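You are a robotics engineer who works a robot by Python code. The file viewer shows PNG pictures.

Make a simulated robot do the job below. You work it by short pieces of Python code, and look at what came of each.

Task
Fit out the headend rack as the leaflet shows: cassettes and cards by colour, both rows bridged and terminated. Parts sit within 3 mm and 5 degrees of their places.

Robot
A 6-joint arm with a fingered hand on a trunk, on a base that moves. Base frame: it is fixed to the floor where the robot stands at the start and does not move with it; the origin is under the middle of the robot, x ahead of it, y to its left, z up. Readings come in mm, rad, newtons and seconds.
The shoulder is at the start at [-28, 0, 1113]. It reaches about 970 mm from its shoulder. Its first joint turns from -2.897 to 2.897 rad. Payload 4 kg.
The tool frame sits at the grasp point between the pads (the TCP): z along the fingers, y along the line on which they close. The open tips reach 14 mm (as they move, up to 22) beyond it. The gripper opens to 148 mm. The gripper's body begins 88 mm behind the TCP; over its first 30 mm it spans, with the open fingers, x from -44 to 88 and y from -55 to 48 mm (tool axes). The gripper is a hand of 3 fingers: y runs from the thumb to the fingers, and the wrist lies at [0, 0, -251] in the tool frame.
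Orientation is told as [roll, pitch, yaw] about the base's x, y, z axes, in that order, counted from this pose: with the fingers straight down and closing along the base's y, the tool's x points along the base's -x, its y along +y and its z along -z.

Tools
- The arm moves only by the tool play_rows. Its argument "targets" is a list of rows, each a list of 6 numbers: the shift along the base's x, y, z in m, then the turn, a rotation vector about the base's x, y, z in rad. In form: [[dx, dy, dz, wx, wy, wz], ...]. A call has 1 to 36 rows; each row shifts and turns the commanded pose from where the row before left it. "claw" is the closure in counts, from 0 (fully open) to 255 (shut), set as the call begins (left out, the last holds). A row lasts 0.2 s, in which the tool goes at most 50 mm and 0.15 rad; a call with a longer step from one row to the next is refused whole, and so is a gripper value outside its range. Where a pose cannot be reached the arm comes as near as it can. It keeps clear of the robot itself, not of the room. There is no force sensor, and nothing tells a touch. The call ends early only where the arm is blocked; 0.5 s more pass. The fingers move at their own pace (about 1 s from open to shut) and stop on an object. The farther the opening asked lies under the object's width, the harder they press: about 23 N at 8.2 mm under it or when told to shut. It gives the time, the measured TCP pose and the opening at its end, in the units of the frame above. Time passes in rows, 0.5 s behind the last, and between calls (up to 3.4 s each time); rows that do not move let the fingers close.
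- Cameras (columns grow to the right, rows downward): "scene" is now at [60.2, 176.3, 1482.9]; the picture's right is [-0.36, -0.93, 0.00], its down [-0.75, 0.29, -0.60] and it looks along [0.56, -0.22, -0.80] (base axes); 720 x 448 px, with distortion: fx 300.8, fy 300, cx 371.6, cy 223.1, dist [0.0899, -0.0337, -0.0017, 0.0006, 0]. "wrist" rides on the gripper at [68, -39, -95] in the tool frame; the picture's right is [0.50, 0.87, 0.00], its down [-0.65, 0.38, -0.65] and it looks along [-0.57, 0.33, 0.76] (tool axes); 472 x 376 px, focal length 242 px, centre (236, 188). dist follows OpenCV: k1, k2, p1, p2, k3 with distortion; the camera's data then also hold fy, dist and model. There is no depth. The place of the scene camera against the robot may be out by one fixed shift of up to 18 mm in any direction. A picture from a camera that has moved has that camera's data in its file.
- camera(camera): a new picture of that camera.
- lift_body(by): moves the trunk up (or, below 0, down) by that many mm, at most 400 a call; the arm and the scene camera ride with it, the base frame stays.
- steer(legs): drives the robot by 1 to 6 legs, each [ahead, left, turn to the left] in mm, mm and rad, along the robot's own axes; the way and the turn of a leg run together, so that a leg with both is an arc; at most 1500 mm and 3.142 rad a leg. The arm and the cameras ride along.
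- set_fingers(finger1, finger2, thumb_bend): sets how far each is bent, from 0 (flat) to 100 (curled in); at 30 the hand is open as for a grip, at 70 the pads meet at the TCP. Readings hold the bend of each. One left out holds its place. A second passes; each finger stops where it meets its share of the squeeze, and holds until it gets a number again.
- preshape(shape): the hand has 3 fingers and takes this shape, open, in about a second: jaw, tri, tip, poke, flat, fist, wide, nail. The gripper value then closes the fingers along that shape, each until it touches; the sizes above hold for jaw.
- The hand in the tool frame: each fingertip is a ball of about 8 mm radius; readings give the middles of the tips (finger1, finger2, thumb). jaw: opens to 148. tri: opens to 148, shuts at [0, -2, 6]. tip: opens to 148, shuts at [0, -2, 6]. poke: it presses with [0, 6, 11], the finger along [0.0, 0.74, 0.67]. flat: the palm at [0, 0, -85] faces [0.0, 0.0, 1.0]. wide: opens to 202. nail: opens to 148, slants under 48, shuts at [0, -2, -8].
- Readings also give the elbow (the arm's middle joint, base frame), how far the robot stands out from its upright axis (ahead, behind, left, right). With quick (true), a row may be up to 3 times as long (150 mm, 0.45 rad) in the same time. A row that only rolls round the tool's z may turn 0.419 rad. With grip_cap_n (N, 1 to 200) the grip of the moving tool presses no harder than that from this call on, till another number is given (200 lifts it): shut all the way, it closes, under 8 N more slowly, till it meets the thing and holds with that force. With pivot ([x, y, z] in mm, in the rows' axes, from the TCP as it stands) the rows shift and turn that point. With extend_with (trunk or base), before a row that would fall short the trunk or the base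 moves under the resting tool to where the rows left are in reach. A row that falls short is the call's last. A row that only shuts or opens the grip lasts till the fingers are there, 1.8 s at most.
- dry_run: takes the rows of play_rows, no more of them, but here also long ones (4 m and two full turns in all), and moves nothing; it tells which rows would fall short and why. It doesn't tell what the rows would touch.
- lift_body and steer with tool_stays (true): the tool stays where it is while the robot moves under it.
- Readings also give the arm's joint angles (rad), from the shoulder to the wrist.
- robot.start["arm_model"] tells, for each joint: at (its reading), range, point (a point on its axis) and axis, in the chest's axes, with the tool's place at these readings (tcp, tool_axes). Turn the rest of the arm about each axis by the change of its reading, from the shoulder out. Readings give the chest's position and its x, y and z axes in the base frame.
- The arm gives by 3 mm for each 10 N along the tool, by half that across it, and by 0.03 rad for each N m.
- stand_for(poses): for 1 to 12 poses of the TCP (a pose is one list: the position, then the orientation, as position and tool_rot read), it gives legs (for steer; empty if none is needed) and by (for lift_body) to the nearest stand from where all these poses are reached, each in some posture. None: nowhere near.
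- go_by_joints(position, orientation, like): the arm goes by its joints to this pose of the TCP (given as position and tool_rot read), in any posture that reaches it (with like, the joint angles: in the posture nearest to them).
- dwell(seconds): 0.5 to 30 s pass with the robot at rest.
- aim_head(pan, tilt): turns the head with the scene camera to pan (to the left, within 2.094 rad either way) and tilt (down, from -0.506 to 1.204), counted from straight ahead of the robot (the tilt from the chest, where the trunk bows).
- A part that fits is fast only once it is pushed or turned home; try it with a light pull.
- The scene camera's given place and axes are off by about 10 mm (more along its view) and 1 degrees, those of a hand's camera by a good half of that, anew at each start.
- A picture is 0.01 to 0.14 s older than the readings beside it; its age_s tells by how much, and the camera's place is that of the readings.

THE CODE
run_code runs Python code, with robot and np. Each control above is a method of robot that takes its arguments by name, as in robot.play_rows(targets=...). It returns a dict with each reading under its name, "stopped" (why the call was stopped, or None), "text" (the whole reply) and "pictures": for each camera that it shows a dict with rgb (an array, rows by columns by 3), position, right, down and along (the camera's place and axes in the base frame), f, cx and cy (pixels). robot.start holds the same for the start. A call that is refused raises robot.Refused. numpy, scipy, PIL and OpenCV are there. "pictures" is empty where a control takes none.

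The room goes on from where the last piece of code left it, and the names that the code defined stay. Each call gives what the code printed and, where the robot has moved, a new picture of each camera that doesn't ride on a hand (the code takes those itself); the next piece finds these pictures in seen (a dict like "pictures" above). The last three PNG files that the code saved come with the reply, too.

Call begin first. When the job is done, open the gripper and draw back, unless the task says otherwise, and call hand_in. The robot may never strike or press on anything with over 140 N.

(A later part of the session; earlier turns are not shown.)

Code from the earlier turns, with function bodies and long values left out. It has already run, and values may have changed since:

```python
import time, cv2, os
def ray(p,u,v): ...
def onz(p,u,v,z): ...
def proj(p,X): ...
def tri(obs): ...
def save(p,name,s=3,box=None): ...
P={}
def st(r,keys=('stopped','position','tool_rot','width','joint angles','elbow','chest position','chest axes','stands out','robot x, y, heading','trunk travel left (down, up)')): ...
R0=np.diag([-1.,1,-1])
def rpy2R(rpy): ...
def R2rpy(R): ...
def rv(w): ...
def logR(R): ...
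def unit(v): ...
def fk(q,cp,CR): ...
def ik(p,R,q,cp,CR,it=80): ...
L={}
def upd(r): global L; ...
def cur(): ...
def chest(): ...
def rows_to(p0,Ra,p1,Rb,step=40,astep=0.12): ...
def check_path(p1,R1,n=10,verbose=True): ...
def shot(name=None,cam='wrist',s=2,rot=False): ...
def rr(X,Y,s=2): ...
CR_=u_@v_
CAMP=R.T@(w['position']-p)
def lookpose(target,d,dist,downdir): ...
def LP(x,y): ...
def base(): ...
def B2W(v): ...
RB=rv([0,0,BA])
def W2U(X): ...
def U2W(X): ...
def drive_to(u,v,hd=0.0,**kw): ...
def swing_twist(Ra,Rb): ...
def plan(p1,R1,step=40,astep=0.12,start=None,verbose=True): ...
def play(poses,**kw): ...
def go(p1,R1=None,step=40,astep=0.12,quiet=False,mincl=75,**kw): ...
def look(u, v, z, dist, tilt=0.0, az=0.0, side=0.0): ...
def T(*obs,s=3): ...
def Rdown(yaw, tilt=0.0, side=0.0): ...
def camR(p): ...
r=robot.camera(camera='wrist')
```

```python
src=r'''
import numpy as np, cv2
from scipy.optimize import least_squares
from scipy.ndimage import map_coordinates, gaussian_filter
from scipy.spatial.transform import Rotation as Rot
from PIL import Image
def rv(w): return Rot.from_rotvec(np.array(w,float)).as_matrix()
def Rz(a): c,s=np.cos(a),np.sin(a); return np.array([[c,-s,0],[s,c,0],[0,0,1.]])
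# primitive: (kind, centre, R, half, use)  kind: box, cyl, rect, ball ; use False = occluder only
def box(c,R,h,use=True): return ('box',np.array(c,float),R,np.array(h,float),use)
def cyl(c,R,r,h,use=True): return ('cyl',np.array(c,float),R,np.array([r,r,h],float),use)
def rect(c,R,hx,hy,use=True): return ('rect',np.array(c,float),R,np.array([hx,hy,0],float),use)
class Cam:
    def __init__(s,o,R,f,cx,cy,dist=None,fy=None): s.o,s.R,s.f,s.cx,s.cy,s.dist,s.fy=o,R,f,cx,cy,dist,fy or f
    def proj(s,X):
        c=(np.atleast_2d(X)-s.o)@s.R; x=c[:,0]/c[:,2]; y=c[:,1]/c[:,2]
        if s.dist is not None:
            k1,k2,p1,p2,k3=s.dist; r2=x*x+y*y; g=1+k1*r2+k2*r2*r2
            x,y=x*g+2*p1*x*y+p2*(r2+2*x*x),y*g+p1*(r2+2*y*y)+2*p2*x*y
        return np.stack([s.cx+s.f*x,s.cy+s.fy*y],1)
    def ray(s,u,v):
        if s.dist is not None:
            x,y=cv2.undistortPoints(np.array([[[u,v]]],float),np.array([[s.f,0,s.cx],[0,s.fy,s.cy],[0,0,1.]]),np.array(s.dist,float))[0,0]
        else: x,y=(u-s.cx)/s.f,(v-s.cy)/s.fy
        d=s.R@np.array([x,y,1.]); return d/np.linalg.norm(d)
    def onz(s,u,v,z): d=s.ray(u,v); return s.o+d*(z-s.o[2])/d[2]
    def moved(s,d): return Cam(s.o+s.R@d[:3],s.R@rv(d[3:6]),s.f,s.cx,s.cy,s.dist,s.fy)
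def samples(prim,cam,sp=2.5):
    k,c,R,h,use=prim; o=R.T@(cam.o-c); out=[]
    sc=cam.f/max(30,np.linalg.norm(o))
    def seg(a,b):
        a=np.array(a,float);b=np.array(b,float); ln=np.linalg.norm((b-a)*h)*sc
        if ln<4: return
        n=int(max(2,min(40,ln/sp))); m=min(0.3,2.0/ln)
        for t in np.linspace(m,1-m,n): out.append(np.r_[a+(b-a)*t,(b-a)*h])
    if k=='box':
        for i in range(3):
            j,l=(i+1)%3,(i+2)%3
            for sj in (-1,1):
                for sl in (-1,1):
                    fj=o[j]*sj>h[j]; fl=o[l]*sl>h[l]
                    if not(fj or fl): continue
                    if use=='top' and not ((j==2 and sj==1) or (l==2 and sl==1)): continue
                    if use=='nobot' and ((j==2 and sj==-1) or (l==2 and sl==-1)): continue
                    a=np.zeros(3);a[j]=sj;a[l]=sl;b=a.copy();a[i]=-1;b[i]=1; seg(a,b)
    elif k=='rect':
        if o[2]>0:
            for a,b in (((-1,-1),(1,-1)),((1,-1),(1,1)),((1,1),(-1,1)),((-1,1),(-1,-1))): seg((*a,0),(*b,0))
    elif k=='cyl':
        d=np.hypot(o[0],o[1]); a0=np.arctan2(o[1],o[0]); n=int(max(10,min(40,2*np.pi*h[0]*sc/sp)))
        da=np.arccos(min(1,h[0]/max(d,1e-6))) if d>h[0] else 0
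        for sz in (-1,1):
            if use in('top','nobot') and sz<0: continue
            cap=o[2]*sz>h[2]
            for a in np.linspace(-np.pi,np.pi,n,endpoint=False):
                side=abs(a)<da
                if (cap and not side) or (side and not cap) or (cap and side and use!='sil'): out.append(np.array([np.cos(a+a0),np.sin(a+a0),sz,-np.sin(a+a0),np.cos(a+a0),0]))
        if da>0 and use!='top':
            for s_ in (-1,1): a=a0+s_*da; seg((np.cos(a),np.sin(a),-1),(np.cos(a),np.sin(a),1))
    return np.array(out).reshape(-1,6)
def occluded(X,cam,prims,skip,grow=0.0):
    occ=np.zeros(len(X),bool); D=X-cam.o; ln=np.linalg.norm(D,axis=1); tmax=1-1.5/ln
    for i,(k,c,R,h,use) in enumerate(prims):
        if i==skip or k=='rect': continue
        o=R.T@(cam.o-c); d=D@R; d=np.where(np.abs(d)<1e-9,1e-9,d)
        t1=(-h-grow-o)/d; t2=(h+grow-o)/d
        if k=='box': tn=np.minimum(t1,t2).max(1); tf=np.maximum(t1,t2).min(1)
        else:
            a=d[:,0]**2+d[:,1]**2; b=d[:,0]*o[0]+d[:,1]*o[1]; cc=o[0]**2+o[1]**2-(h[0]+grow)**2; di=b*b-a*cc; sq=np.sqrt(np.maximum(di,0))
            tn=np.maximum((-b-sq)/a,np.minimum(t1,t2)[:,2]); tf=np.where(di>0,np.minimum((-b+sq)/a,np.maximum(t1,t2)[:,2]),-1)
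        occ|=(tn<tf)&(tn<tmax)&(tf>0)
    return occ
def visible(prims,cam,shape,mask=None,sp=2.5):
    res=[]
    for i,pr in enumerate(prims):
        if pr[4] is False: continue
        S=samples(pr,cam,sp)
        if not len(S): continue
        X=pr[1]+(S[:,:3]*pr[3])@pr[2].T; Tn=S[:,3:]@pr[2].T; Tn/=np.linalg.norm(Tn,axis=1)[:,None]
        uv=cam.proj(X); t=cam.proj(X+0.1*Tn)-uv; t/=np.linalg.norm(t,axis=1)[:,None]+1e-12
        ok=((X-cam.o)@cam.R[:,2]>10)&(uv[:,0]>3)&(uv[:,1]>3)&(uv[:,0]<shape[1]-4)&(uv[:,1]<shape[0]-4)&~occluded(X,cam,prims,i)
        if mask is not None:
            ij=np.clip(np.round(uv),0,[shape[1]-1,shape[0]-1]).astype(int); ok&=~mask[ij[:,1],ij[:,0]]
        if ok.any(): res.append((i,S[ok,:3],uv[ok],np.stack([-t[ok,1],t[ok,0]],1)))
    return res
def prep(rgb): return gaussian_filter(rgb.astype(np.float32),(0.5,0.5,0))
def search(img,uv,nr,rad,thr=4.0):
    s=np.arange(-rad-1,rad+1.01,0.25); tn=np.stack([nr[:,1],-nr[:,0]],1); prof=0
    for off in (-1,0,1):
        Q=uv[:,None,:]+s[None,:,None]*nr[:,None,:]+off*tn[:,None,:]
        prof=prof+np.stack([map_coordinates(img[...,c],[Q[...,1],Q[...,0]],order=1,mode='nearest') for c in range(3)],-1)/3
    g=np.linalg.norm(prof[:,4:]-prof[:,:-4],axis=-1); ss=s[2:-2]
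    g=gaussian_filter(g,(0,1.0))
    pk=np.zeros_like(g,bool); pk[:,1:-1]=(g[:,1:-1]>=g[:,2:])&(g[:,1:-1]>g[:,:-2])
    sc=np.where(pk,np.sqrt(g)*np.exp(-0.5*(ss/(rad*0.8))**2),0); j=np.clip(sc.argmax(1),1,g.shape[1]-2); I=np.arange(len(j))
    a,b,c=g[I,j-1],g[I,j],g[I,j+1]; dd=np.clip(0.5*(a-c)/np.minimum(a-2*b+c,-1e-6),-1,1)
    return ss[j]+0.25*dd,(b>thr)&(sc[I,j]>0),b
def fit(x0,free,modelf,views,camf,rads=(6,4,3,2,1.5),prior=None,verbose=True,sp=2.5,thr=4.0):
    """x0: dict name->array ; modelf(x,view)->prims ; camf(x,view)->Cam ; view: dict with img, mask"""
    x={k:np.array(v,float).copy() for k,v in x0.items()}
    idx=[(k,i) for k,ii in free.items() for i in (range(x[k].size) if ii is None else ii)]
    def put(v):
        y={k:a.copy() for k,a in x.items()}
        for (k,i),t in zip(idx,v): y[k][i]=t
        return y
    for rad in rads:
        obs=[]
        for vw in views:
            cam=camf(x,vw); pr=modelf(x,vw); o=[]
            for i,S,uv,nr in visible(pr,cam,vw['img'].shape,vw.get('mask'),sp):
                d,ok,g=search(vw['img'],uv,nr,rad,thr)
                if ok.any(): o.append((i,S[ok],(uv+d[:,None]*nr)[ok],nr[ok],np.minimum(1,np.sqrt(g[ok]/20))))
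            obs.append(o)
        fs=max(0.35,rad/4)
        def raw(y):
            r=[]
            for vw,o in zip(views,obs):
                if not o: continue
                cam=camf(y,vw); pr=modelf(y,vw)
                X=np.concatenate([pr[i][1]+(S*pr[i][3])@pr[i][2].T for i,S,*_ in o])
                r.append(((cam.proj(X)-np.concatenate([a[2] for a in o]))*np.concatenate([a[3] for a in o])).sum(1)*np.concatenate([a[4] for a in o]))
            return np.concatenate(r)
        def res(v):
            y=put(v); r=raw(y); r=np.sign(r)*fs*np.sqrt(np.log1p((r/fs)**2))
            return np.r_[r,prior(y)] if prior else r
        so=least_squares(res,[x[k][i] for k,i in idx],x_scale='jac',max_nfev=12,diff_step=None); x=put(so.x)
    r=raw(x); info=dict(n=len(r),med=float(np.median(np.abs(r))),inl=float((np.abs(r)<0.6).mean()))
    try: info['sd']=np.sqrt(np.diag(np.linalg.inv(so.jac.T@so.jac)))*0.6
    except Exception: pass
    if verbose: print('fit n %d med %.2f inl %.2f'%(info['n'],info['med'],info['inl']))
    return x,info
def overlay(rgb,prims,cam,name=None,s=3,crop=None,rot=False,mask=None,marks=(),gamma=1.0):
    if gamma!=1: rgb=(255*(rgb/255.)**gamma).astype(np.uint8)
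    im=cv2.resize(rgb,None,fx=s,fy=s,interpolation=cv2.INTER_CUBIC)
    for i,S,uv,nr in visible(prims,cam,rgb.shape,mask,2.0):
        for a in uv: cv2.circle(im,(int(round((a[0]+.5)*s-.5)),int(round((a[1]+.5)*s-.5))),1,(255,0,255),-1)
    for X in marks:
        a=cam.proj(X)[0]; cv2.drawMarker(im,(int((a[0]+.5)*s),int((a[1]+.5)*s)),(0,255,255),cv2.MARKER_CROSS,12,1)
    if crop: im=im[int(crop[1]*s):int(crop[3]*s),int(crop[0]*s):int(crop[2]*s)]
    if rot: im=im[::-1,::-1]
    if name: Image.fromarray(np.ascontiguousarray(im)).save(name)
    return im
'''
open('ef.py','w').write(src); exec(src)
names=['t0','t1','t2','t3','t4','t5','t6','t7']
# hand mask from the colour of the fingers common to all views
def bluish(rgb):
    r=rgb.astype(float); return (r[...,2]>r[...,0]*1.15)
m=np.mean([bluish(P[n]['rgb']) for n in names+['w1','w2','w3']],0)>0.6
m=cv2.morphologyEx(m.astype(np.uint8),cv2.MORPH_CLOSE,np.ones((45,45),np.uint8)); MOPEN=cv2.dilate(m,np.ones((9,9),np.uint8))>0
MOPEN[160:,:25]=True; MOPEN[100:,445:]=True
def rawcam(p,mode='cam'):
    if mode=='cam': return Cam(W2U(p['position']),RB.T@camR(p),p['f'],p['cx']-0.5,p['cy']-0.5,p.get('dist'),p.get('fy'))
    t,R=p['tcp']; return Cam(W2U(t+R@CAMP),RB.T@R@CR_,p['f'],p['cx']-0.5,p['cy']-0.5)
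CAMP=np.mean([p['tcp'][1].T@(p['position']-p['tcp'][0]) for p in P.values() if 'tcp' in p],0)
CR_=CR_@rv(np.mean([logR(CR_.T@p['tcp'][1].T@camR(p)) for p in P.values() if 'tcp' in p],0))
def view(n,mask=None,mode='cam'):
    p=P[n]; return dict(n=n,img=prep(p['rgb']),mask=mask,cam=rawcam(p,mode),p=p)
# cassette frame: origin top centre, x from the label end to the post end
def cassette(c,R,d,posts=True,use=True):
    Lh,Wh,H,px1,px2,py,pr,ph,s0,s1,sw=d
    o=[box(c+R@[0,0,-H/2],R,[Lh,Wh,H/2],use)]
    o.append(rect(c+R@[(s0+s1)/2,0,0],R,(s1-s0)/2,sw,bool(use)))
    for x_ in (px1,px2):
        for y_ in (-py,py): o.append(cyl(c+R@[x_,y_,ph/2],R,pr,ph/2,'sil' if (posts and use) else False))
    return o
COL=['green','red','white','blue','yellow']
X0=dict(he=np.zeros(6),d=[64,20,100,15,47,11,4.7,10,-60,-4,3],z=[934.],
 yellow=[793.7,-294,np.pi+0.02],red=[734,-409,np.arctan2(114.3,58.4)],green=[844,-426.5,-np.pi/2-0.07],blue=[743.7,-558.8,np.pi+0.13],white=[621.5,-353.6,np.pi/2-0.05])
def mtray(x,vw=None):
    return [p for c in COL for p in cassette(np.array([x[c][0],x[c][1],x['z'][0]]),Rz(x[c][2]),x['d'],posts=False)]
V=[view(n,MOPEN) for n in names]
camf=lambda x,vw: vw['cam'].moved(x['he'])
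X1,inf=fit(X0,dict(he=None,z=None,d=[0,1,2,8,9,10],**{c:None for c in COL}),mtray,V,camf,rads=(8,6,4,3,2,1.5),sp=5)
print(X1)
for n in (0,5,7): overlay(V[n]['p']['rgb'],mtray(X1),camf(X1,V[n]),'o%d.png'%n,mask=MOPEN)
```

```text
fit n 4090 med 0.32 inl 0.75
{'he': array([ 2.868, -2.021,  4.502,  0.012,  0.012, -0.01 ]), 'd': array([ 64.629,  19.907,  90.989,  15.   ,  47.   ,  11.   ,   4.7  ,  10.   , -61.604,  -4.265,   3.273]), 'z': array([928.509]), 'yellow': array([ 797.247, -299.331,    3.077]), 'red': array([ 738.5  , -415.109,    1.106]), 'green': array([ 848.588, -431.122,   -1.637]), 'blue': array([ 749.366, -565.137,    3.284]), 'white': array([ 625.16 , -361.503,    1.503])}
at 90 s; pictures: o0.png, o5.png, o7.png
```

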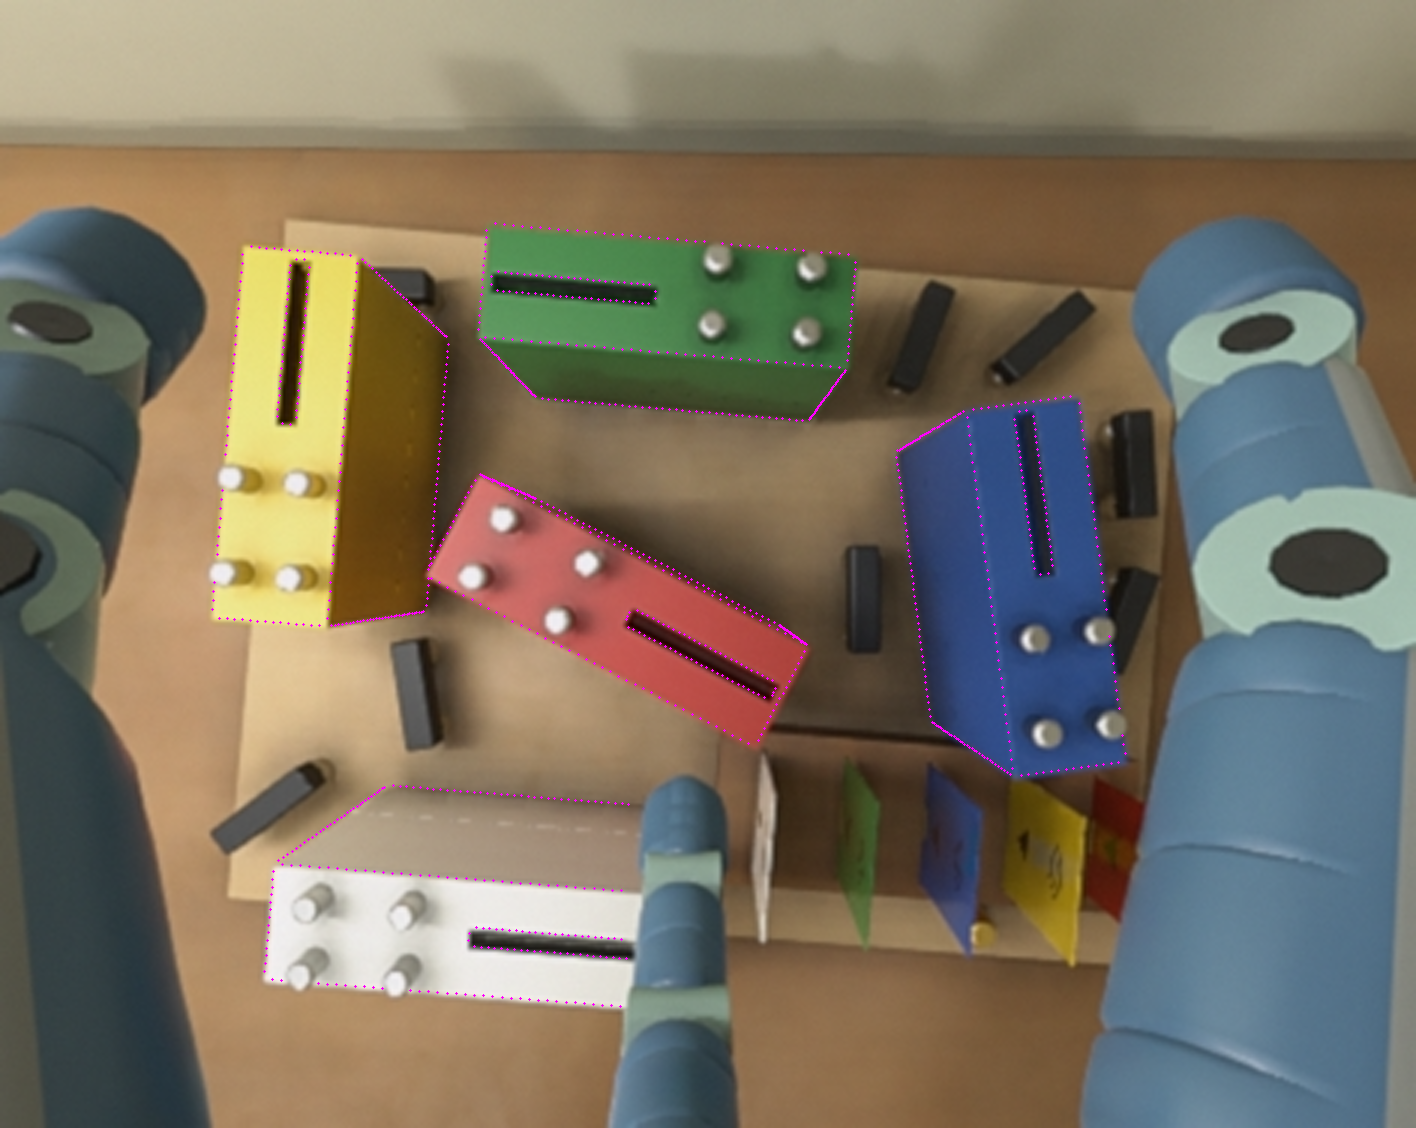

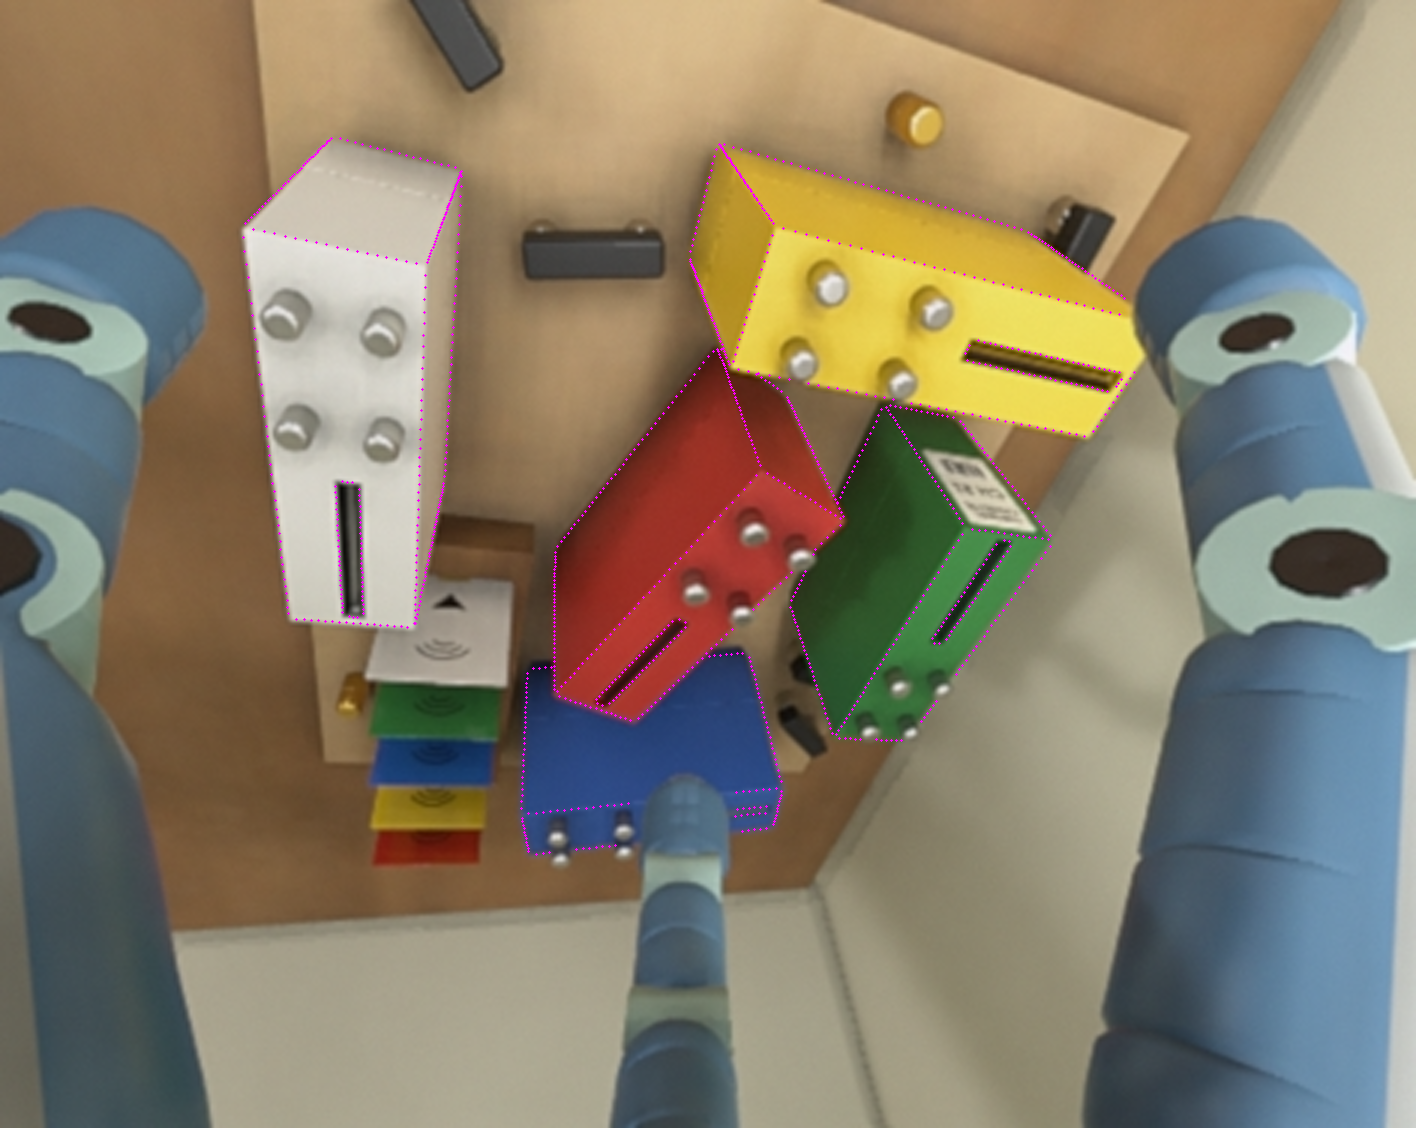

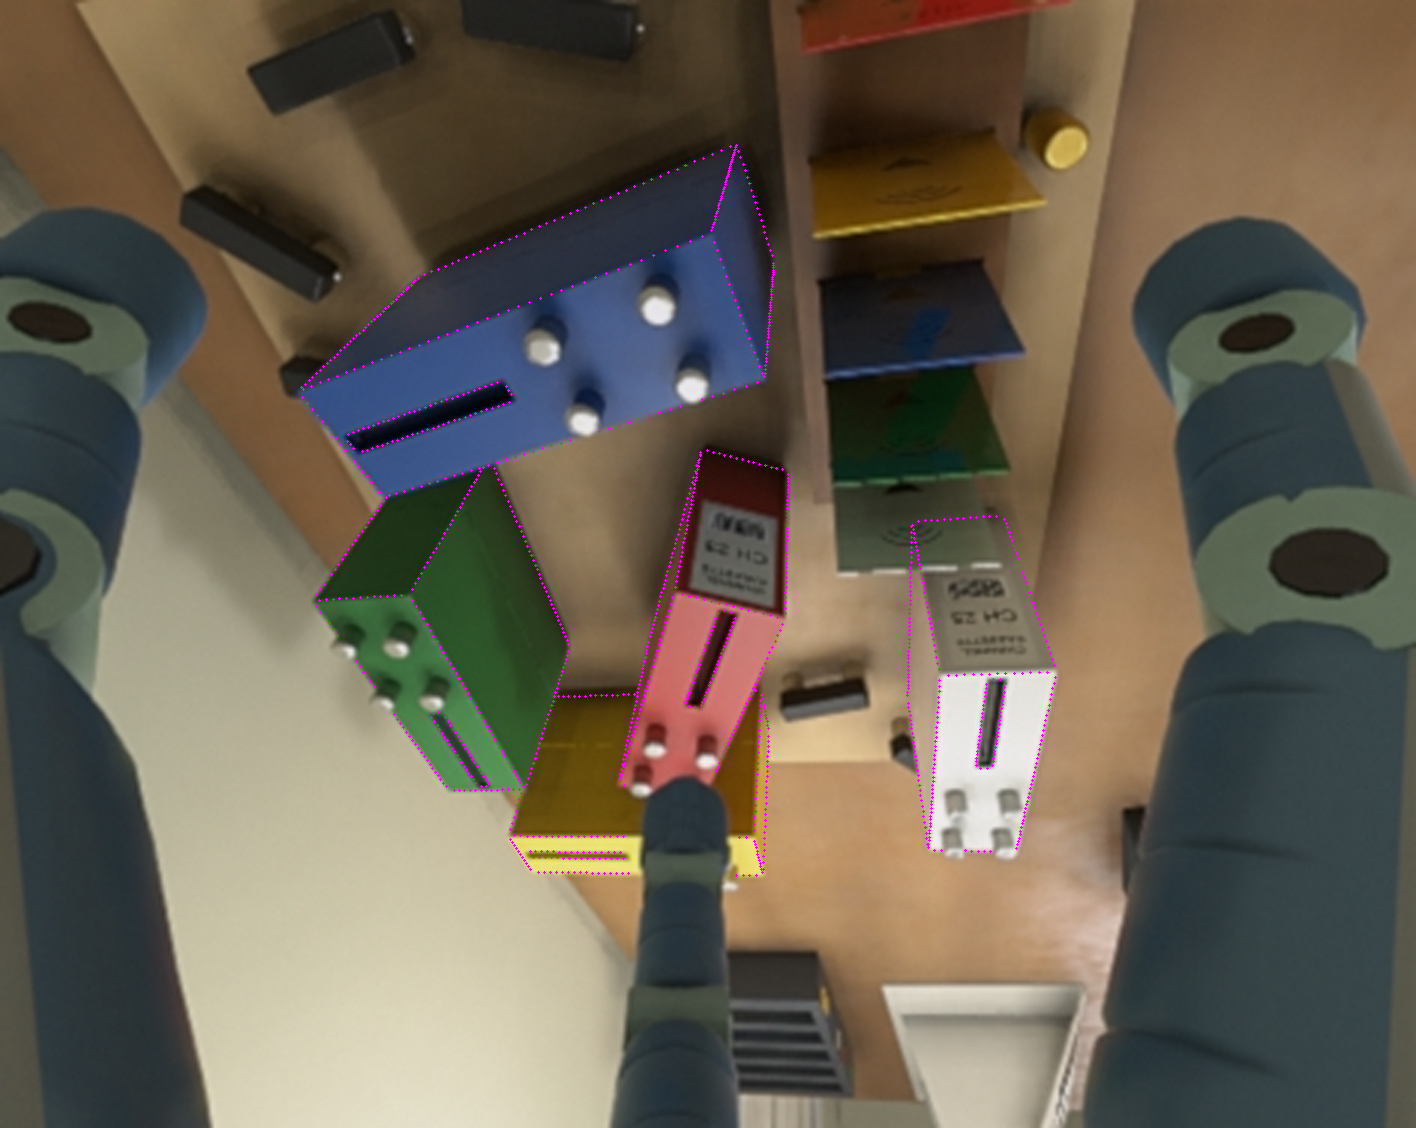

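```python
def mtray2(x,vw=None):
    return [p for c in COL for p in cassette(np.array([x[c][0],x[c][1],x['z'][0]]),Rz(x[c][2]),x['d'],posts=True)]
res={}
for mode in ('cam','tcp'):
    V=[view(n,MOPEN,mode) for n in names]
    X=dict(X1); X.update({n:np.zeros(6) for n in names})
    camf2=lambda x,vw: vw['cam'].moved(x[vw['n']]).moved(x['he'])
    prior=lambda x: np.concatenate([x[n]/np.array([0.6,0.6,0.6,.001,.001,.001])*0.7 for n in names])
    t=time.time()
    X2,inf=fit(X,dict(he=None,z=None,d=[0,1,2,8,9,10],**{c:None for c in COL},**{n:None for n in names}),mtray,V,camf2,rads=(2,1.5),sp=6,prior=prior)
    print(mode,time.time()-t,X2['he'],X2['d'],X2['z']); 
    for n in names: print(n,X2[n][:3].round(2),(X2[n][3:]*1000).round(1))
    res[mode]=X2
```

```text
fit n 3432 med 0.16 inl 0.92
cam 4.218484401702881 [ 3.169 -1.994  5.226  0.012  0.011 -0.004] [ 64.666  19.885  90.509  15.     47.     11.      4.7    10.    -61.434  -4.163   3.251] [928.115]
t0 [-0.22 -0.6   0.24] [ 0.5 -0.  -0.5]
t1 [ 0.23 -0.62  0.42] [ 0.3 -0.1 -0.2]
t2 [-0.01  0.6  -0.01] [-0.6  0.  -1. ]
t3 [-0.22  0.07 -0.02] [0.3 0.1 0.5]
t4 [0.57 0.11 0.53] [0.1 0.3 0.1]
t5 [ 0.22 -0.18 -0.8 ] [0.7 0.5 0.5]
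t6 [-0.68  0.77 -0.54] [-1.5 -0.5 -0.4]
t7 [ 0.12 -0.15  0.18] [ 0.2 -0.5  1.1]
fit n 3450 med 0.16 inl 0.91
tcp 4.938866376876831 [ 3.482 -1.935  4.123  0.012  0.011 -0.002] [ 64.793  19.92   91.02   15.     47.     11.      4.7    10.    -61.553  -4.166   3.258] [928.87]
t0 [ 0.49 -0.1  -0.75] [0.1 0.4 0.5]
t1 [ 0.24 -0.11  1.65] [-0.1 -0.2 -0.6]
t2 [-0.34 -0.17  0.03] [-0.1 -0.3 -0.7]
t3 [ 0.08 -0.09  0.15] [-0.   0.4  1.2]
t4 [ 0.18 -0.1  -0.02] [0.  0.  0.4]
t5 [-0.65  0.12 -1.05] [ 0.6  0.2 -0.4]
t6 [0.14 0.37 0.2 ] [-1.   0.6 -0.4]
t7 [-0.14  0.09 -0.22] [ 0.5 -1.2  0.1]
at 90 s; pictures: none, as the robot has not moved
```

```python
def rawcam(p,mode='avg'):
    c=Cam(W2U(p['position']),RB.T@camR(p),p['f'],p['cx']-0.5,p['cy']-0.5,p.get('dist'),p.get('fy'))
    if mode=='cam' or p.get('dist') is not None: return c
    t,R=p['tcp']; c2=Cam(W2U(t+R@CAMP),RB.T@R@CR_,p['f'],p['cx']-0.5,p['cy']-0.5)
    if mode=='tcp': return c2
    return Cam((c.o+c2.o)/2,c.R@rv(logR(c.R.T@c2.R)/2),c.f,c.cx,c.cy)
def view(n,mask=None,mode='avg'):
    p=P[n]; return dict(n=n,img=prep(p['rgb']),mask=mask,cam=rawcam(p,mode),p=p)
V=[view(n,MOPEN) for n in names]
X=dict(res['cam']); X['d']=np.array([64.7,19.9,90.7,14,46,11,4.7,11,-61.5,-4.2,3.25])
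X2,inf=fit(X,dict(he=None,z=None,d=None,**{c:None for c in COL},**{n:None for n in names}),mtray2,V,camf2,rads=(3,2,1.5),sp=5,prior=prior)
HE=X2['he'].copy(); print(HE,X2['d'],X2['z'],[X2[c] for c in COL]); CD=X2['d'].copy()
def cam(n): return rawcam(P[n]).moved(HE)
def T(*obs,s=3):
    A=np.zeros((3,3));b=np.zeros(3)
    for n,x,y in obs:
        c=cam(n); d=c.ray(x/s-.5,y/s-.5); M=np.eye(3)-np.outer(d,d);A+=M;b+=M@c.o
    X=np.linalg.solve(A,b); print(X.round(1),[(cam(n).proj(X)[0]-[x/s-.5,y/s-.5]).round(1).tolist() for n,x,y in obs]); return X
print('tray');T(('t0',287,220),('t1',484,196),('t5',1188,133));T(('t0',229,897),('t1',427,935),('t3',164*1.5,232*1.5),('t4',511*1.5,717*1.5))
T(('t2',957,267),('t4',367*1.5,12*1.5));T(('t2',907,1003),('t4',752*1.5,195*1.5))
print('bridge');T(('t0',226,853),('t1',443,889),('t5',472,90));T(('t0',393,645),('t1',621,655),('t5',662,238))
overlay(V[5]['p']['rgb'],mtray2(X2),camf2(X2,V[5]),'o5.png',mask=MOPEN,s=5,crop=(60,30,400,200))
go(U2W([600,-400,1020]),Rdown(-0.5,0.0))
go(U2W([570,-250,960]),Rdown(-0.5,0.0)); shot('b0',s=3,rot=True)
```

```text
fit n 5977 med 0.20 inl 0.87
[ 3.148 -2.005  4.636  0.012  0.011 -0.004] [ 64.741  19.902  91.322  15.932  47.841  10.978   4.382  10.02  -61.523  -4.154   3.253] [928.399] [array([ 848.34 , -431.757,   -1.641]), array([ 738.416, -415.352,    1.099]), array([ 625.375, -360.989,    1.5  ]), array([ 748.544, -565.356,    3.281]), array([ 798.099, -299.628,    3.072])]
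tray
[ 920.4 -241.7  828.3] [[0.1, -0.1], [0.2, 0.5], [0.6, -0.1]]
[ 592.  -217.   824.7] [[0.4, -0.2], [0.5, -0.5], [-0.5, -0.1], [0.1, 0.6]]
[ 891.5 -680.9  824.8] [[0.0, 0.3], [-0.2, -0.1]]
[ 565.  -654.7  831.2] [[-0.3, -0.5], [0.4, -0.1]]
bridge
[ 652.4 -262.   912.5] [[-8.2, -4.5], [8.3, -3.2], [-11.4, -1.4]]
[ 718.4 -305.3  851.9] [[-0.0, -0.5], [-0.1, 0.3], [-0.3, 0.1]]
plan q [ 0.    0.54  0.    1.59  0.    0.93 -1.07] wrist [ 600. -400. 1271.] shelf cl 129
 go err(u) [2.  1.1 0.4] [-0.003  0.001 -0.006] w 147.3
plan q [-0.28  0.61  0.    1.66 -0.03  0.79 -0.76] wrist [ 570. -250. 1211.] shelf cl 186
 go err(u) [ 1.7 -0.4 -0.8] [-0.001  0.001  0.009] w 147.3
at 94 s; pictures: scene, o5.png, b0.png
```

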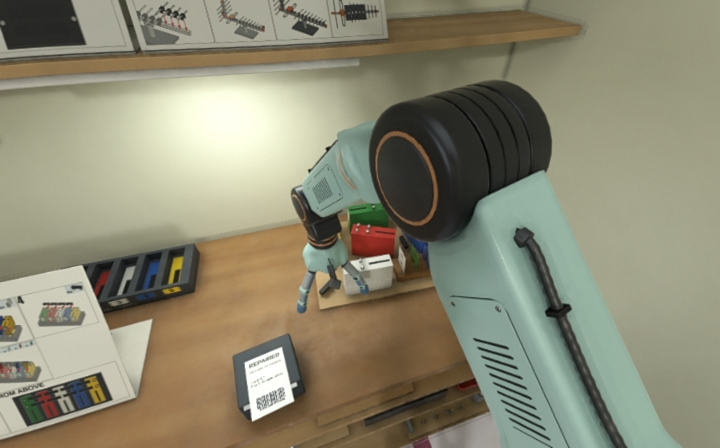

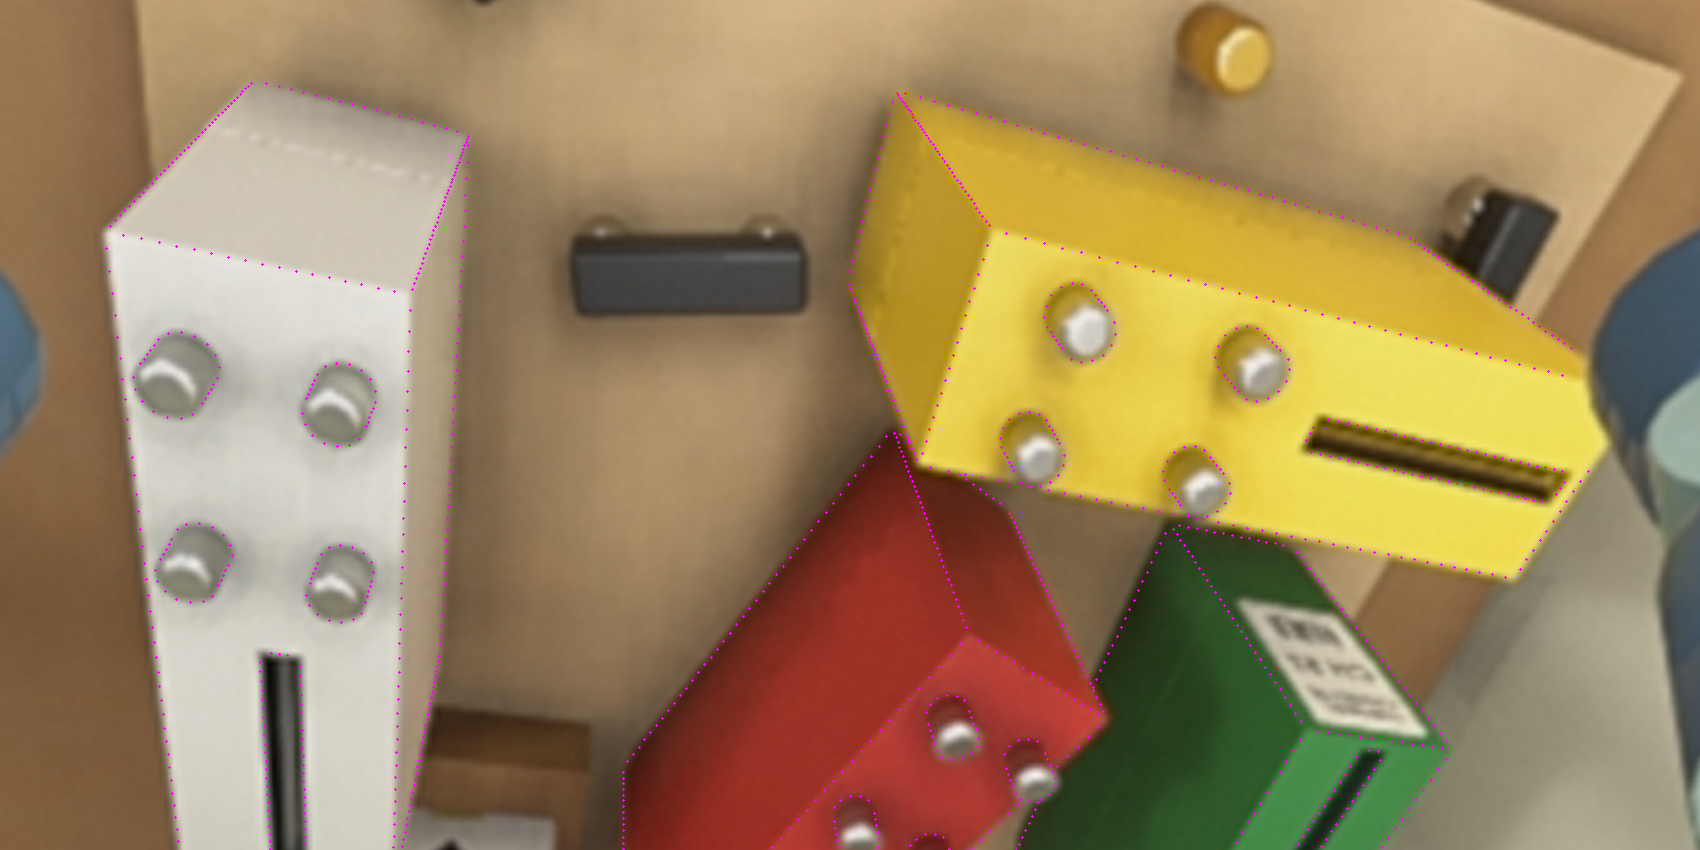

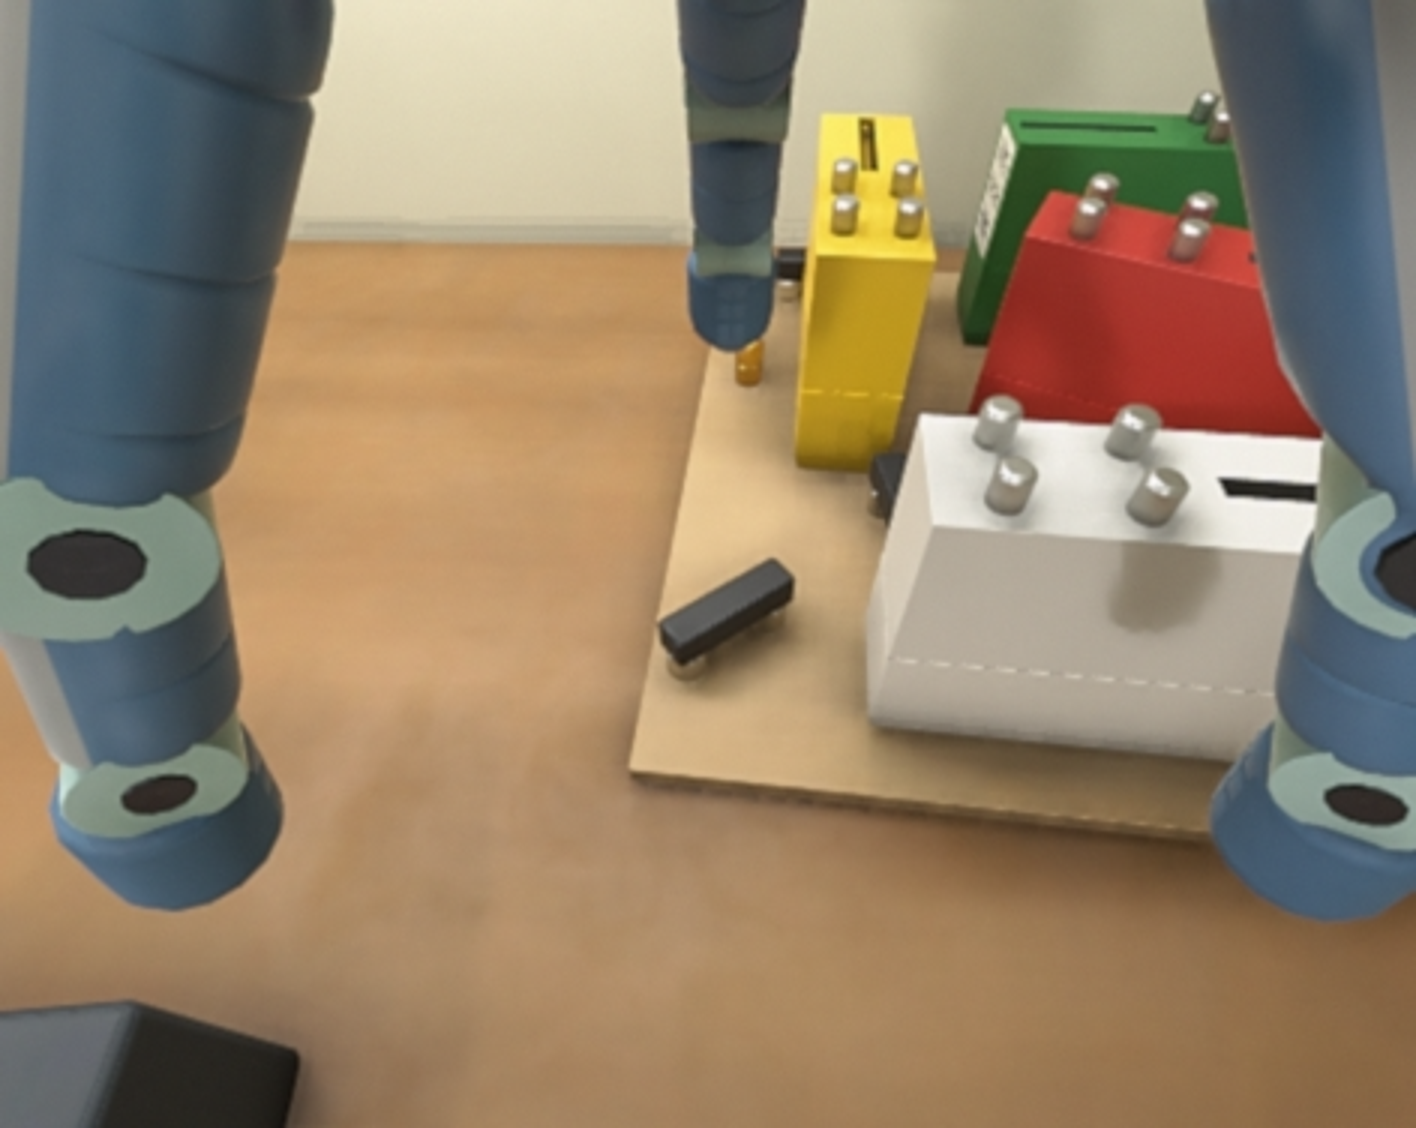

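```python
def Rview(az,tilt):
    # camera on the near side, looking toward azimuth az; fingers lean that way by tilt
    return RB@rv([0,0,az])@rv([0,-tilt,0])@rv([0,0,-0.524])@R0
go(U2W([520,-310,960]),Rview(0.6,0.45))
go(U2W([520,-310,890]),Rview(0.6,0.45)); w=shot('b1',s=3,rot=True)
go(U2W([480,-310,960]),Rview(0.3,0.45))
go(U2W([470,-570,960]),Rview(0.0,0.45))
go(U2W([470,-570,890]),Rview(0.0,0.45)); w=shot('b2',s=3,rot=True)
go(U2W([470,-500,1000]),Rview(0.0,0.2))
```

```text
NO PLAN [-0.13  0.4   0.    2.15  0.65  0.24  2.96] 3.7
Traceback (most recent call last):
  File "code26", line 5, in <module>
    go(U2W([520,-310,960]),Rview(0.6,0.45))
    ~~^^^^^^^^^^^^^^^^^^^^^^^^^^^^^^^^^^^^^
  File "code19", line 38, in go
    if pl is None: raise RuntimeError('no plan')
                   ^^^^^^^^^^^^^^^^^^^^^^^^^^^^^
RuntimeError: no plan
at 94 s; pictures: none, as the robot has not moved
```

```python
go(U2W([530,-310,960]),Rview(0.6,0.2))
go(U2W([535,-305,880]),Rview(0.6,0.2)); w=shot('b1',s=3,rot=True)
go(U2W([490,-310,960]),Rview(0.3,0.2))
go(U2W([470,-570,960]),Rview(0.0,0.2))
go(U2W([480,-550,880]),Rview(0.0,0.2)); w=shot('b2',s=3,rot=True)
go(U2W([470,-500,1000]),Rview(0.0,0.1))
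```

```text
plan q [-0.14  0.43  0.    2.04  0.19  0.42 -1.67] wrist [ 489. -338. 1206.] shelf cl 244
 go err(u) [-0.6 -0.1 -0.2] [ 0.003 -0.002 -0.003] w 147.3
plan q [-0.15  0.62  0.    2.02  0.3   0.26 -1.78] wrist [ 494. -333. 1126.] shelf cl 318
 go err(u) [-0.7  0.7 -1.2] [ 0.002 -0.003 -0.007] w 147.3
plan q [-0.19  0.36  0.    2.18  0.02  0.32 -1.17] wrist [ 442. -325. 1206.] shelf cl 344
 go err(u) [-1.  -2.4  2.8] [0.003 0.002 0.   ] w 147.3
plan q [ 0.44  0.37  0.    2.16  0.33  0.37 -1.78] wrist [ 420. -570. 1206.] shelf cl 349
 go err(u) [-0.8  0.4  1. ] [-0.001  0.     0.01 ] w 147.3
plan q [ 0.38  0.57  0.    2.16  0.59  0.18 -1.99] wrist [ 430. -550. 1126.] shelf cl 375
 go err(u) [-1.5  0.6 -3.7] [-0.002 -0.001  0.001] w 147.3
plan q [ 0.26  0.28  0.    2.14  0.08  0.56 -1.37] wrist [ 445. -500. 1249.] shelf cl 327
 go err(u) [ 2.4 -2.9  1.8] [-0.005  0.005 -0.005] w 147.3
at 102 s; pictures: scene, b1.png, b2.png
```

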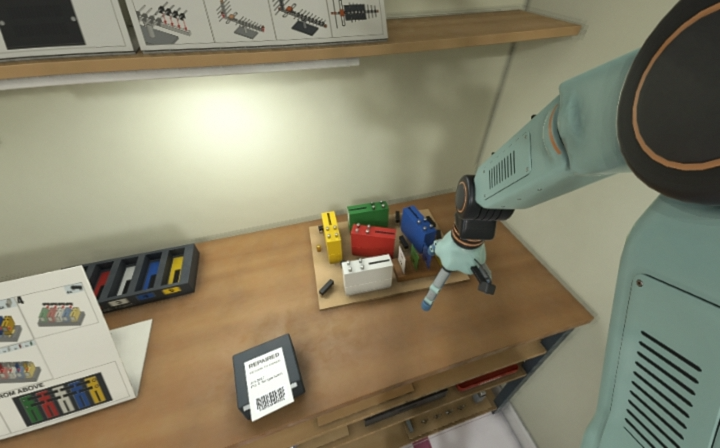

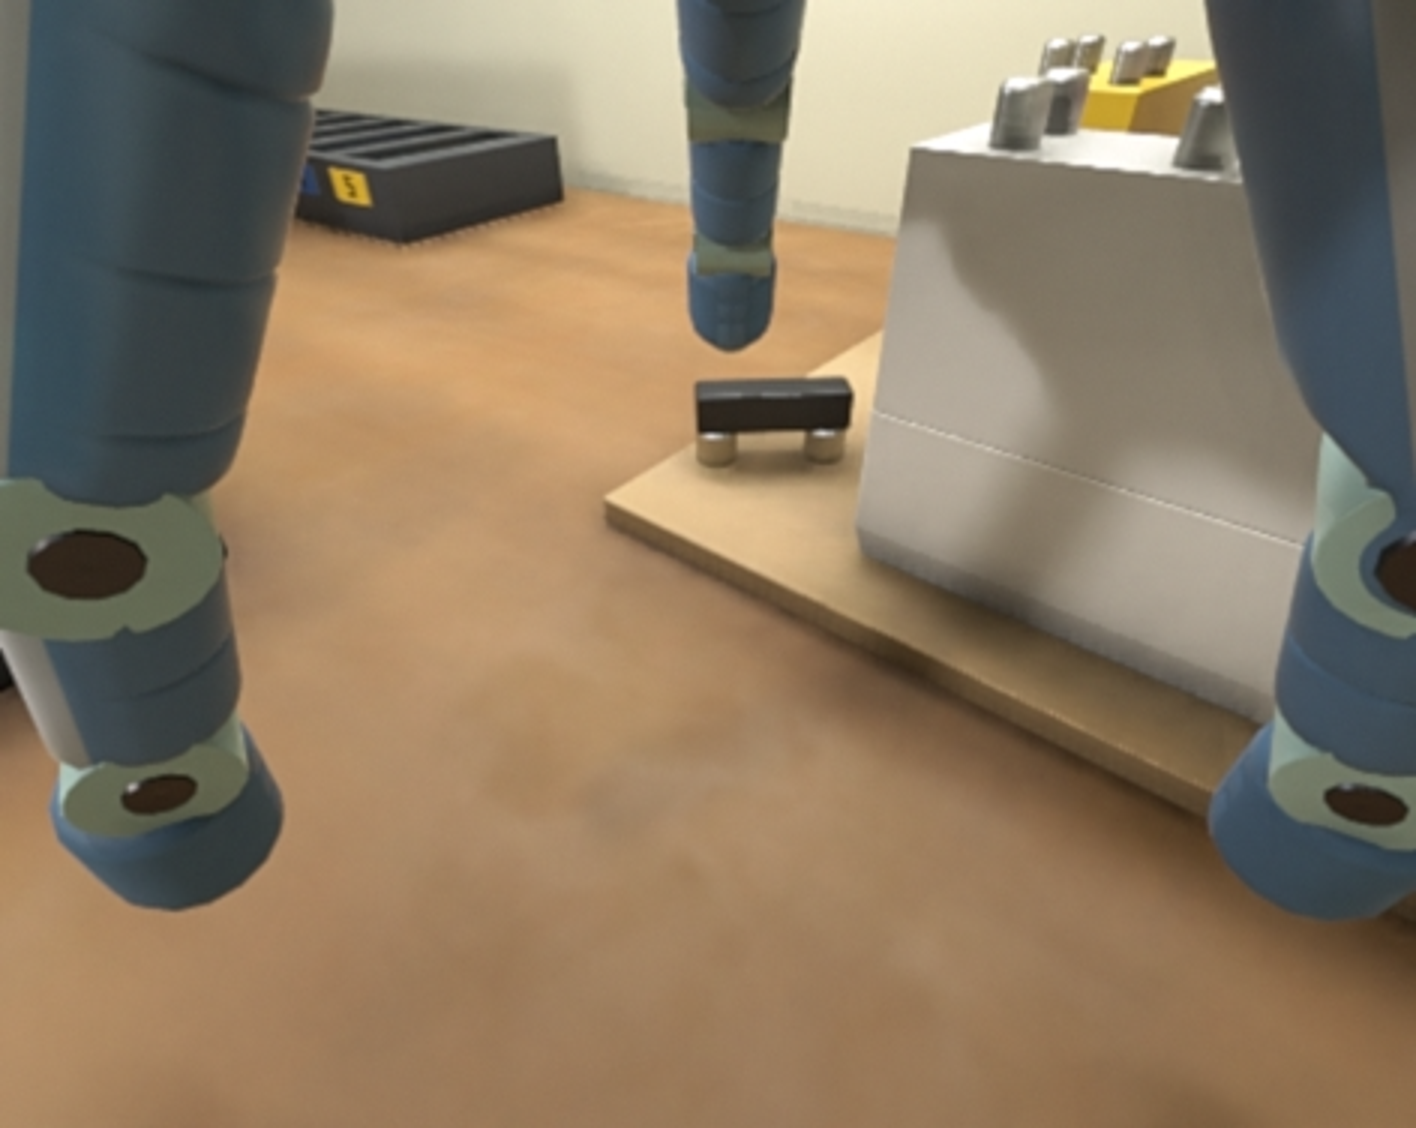

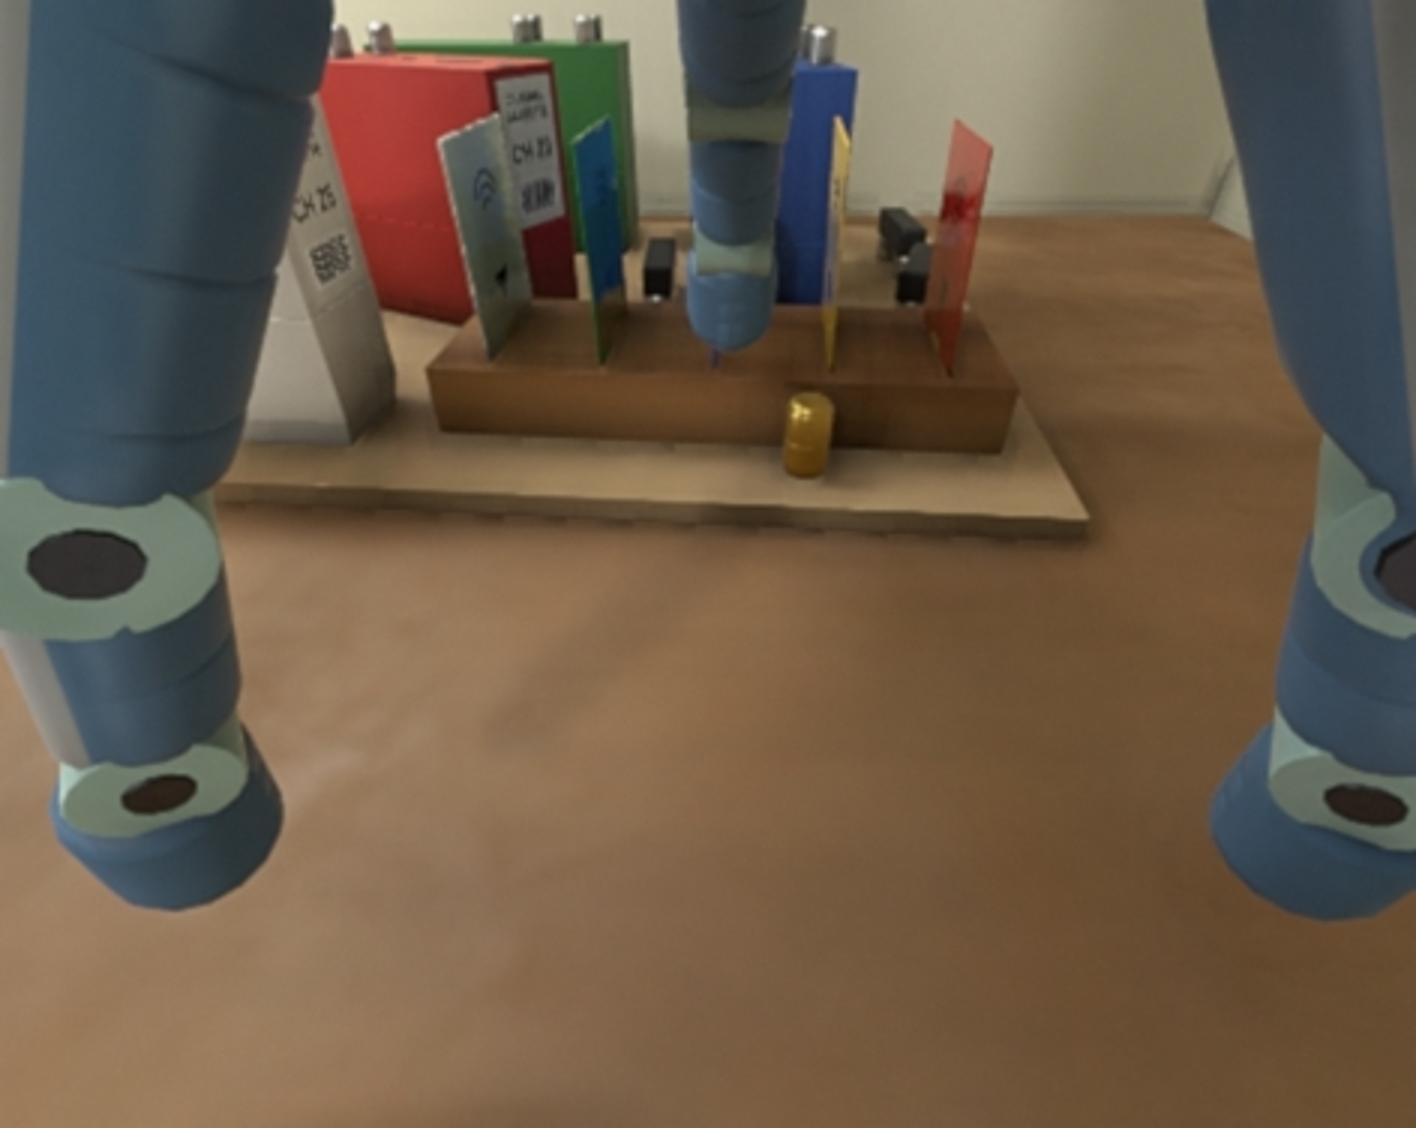

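```python
def bridge(c,R,d,use=True,legs=True):
    # origin: middle of the legs' bottom; x along the bar
    Lh,Wh,bh,lh,lx,lr=d
    o=[box(c+R@[0,0,lh+bh/2],R,[Lh,Wh,bh/2],use)]
    for s_ in (-1,1): o.append(cyl(c+R@[s_*lx,0,lh/2],R,lr,lh/2,'sil' if (use and legs) else False))
    return o
def term(c,R,d,use='sil'): return [cyl(c+R@[0,0,d[1]/2],R,d[0],d[1]/2,use)]
def card(c,R,d,use=True): # origin: middle of the top edge; x along the top edge
    return [box(c+R@[0,0,-d[2]/2],R,[d[0],d[1],d[2]/2],use)]
def two(n,a,b,z):
    A=cam(n).onz(a[0]/3-.5,a[1]/3-.5,z);B=cam(n).onz(b[0]/3-.5,b[1]/3-.5,z); return np.r_[(A+B)[:2]/2,np.arctan2(*(A-B)[1::-1])]
X=dict(X2); 
BN=['br%d'%i for i in range(8)]
for k,v in zip(BN,[two('t1',(527,790),(433,878),853),two('t1',(634,652),(651,772),853),two('t2',(589,544),(589,661),853),two('t2',(901,571),(862,678),853),two('t2',(891,393),(897,509),853),two('t2',(833,267),(752,350),853),two('t2',(674,256),(637,362),853),np.r_[0,0,0]]): X[k]=v
A=cam('t0').onz(428/3,280/3,853);B=cam('t5').onz(1100/3,218/3,853); print(A,B); X['br7']=np.r_[(A+B)[:2]/2,np.arctan2(*(B-A)[1::-1])]
X['tm0']=cam('t0').onz(983/3,934/3,850)[:2]; X['tm1']=cam('t5').onz(922/3,124/3,850)[:2]
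CARD=['white','green','blue','yellow','red']
X['stand']=np.r_[(cam('t2').onz(437/3,743/3,850)+cam('t2').onz(886/3,946/3,850))[:2]/2,-0.07,35,95,22]
X['cd']=np.array([27,0.6,62,910,38,0.]); X['bd']=np.array([24,6,14,11,18,6.]); X['td']=np.array([6.5,22]); X['tray']=np.array([742,-449,-0.07,165,220,828.])
def mall(x,vw=None):
    o=mtray2(x); zt=x['tray'][5]
    for i in range(5): o[6*i]=o[6*i][:4]+('nobot',)
    for k in BN: o+=bridge(np.r_[x[k][:2],zt],Rz(x[k][2]),x['bd'])
    for k in ('tm0','tm1'): o+=term(np.r_[x[k],zt],np.eye(3),x['td'])
    s=x['stand']; o.append(box([s[0],s[1],zt+s[5]/2],Rz(s[2]),[s[3],s[4],s[5]/2]))
    cd=x['cd']
    for i in range(5): o+=card(np.r_[s[:2],cd[3]]+Rz(s[2])@[0,(2-i)*cd[4],0],Rz(s[2]),cd[:3],'nobot')
    t=x['tray']; o.append(box([t[0],t[1],zt-3],Rz(t[2]),[t[3],t[4],3],'top'))
    return o
print(T(('t2',399,991),('t0',763,941),('t6',562*0+944*1.5-567*1.5,752*1.5-440*1.5)))
names2=names+['b0','b1','b2']
for n in names2: X.setdefault(n,np.zeros(6))
V=[view(n,MOPEN) for n in names2]
for n in (0,10,5): overlay(V[n]['p']['rgb'],mall(X),camf2(X,V[n]),'o%d.png'%n,mask=MOPEN)
```

```text
[ 881.768 -320.039  853.   ] [ 882.798 -272.652  853.   ]
[ 623.7 -467.   923.9] [[-4.6, -0.2], [-0.1, -1.4], [-4.7, -2.4]]
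[ 623.706 -466.979  923.902]
at 102 s; pictures: o0.png, o10.png, o5.png
```

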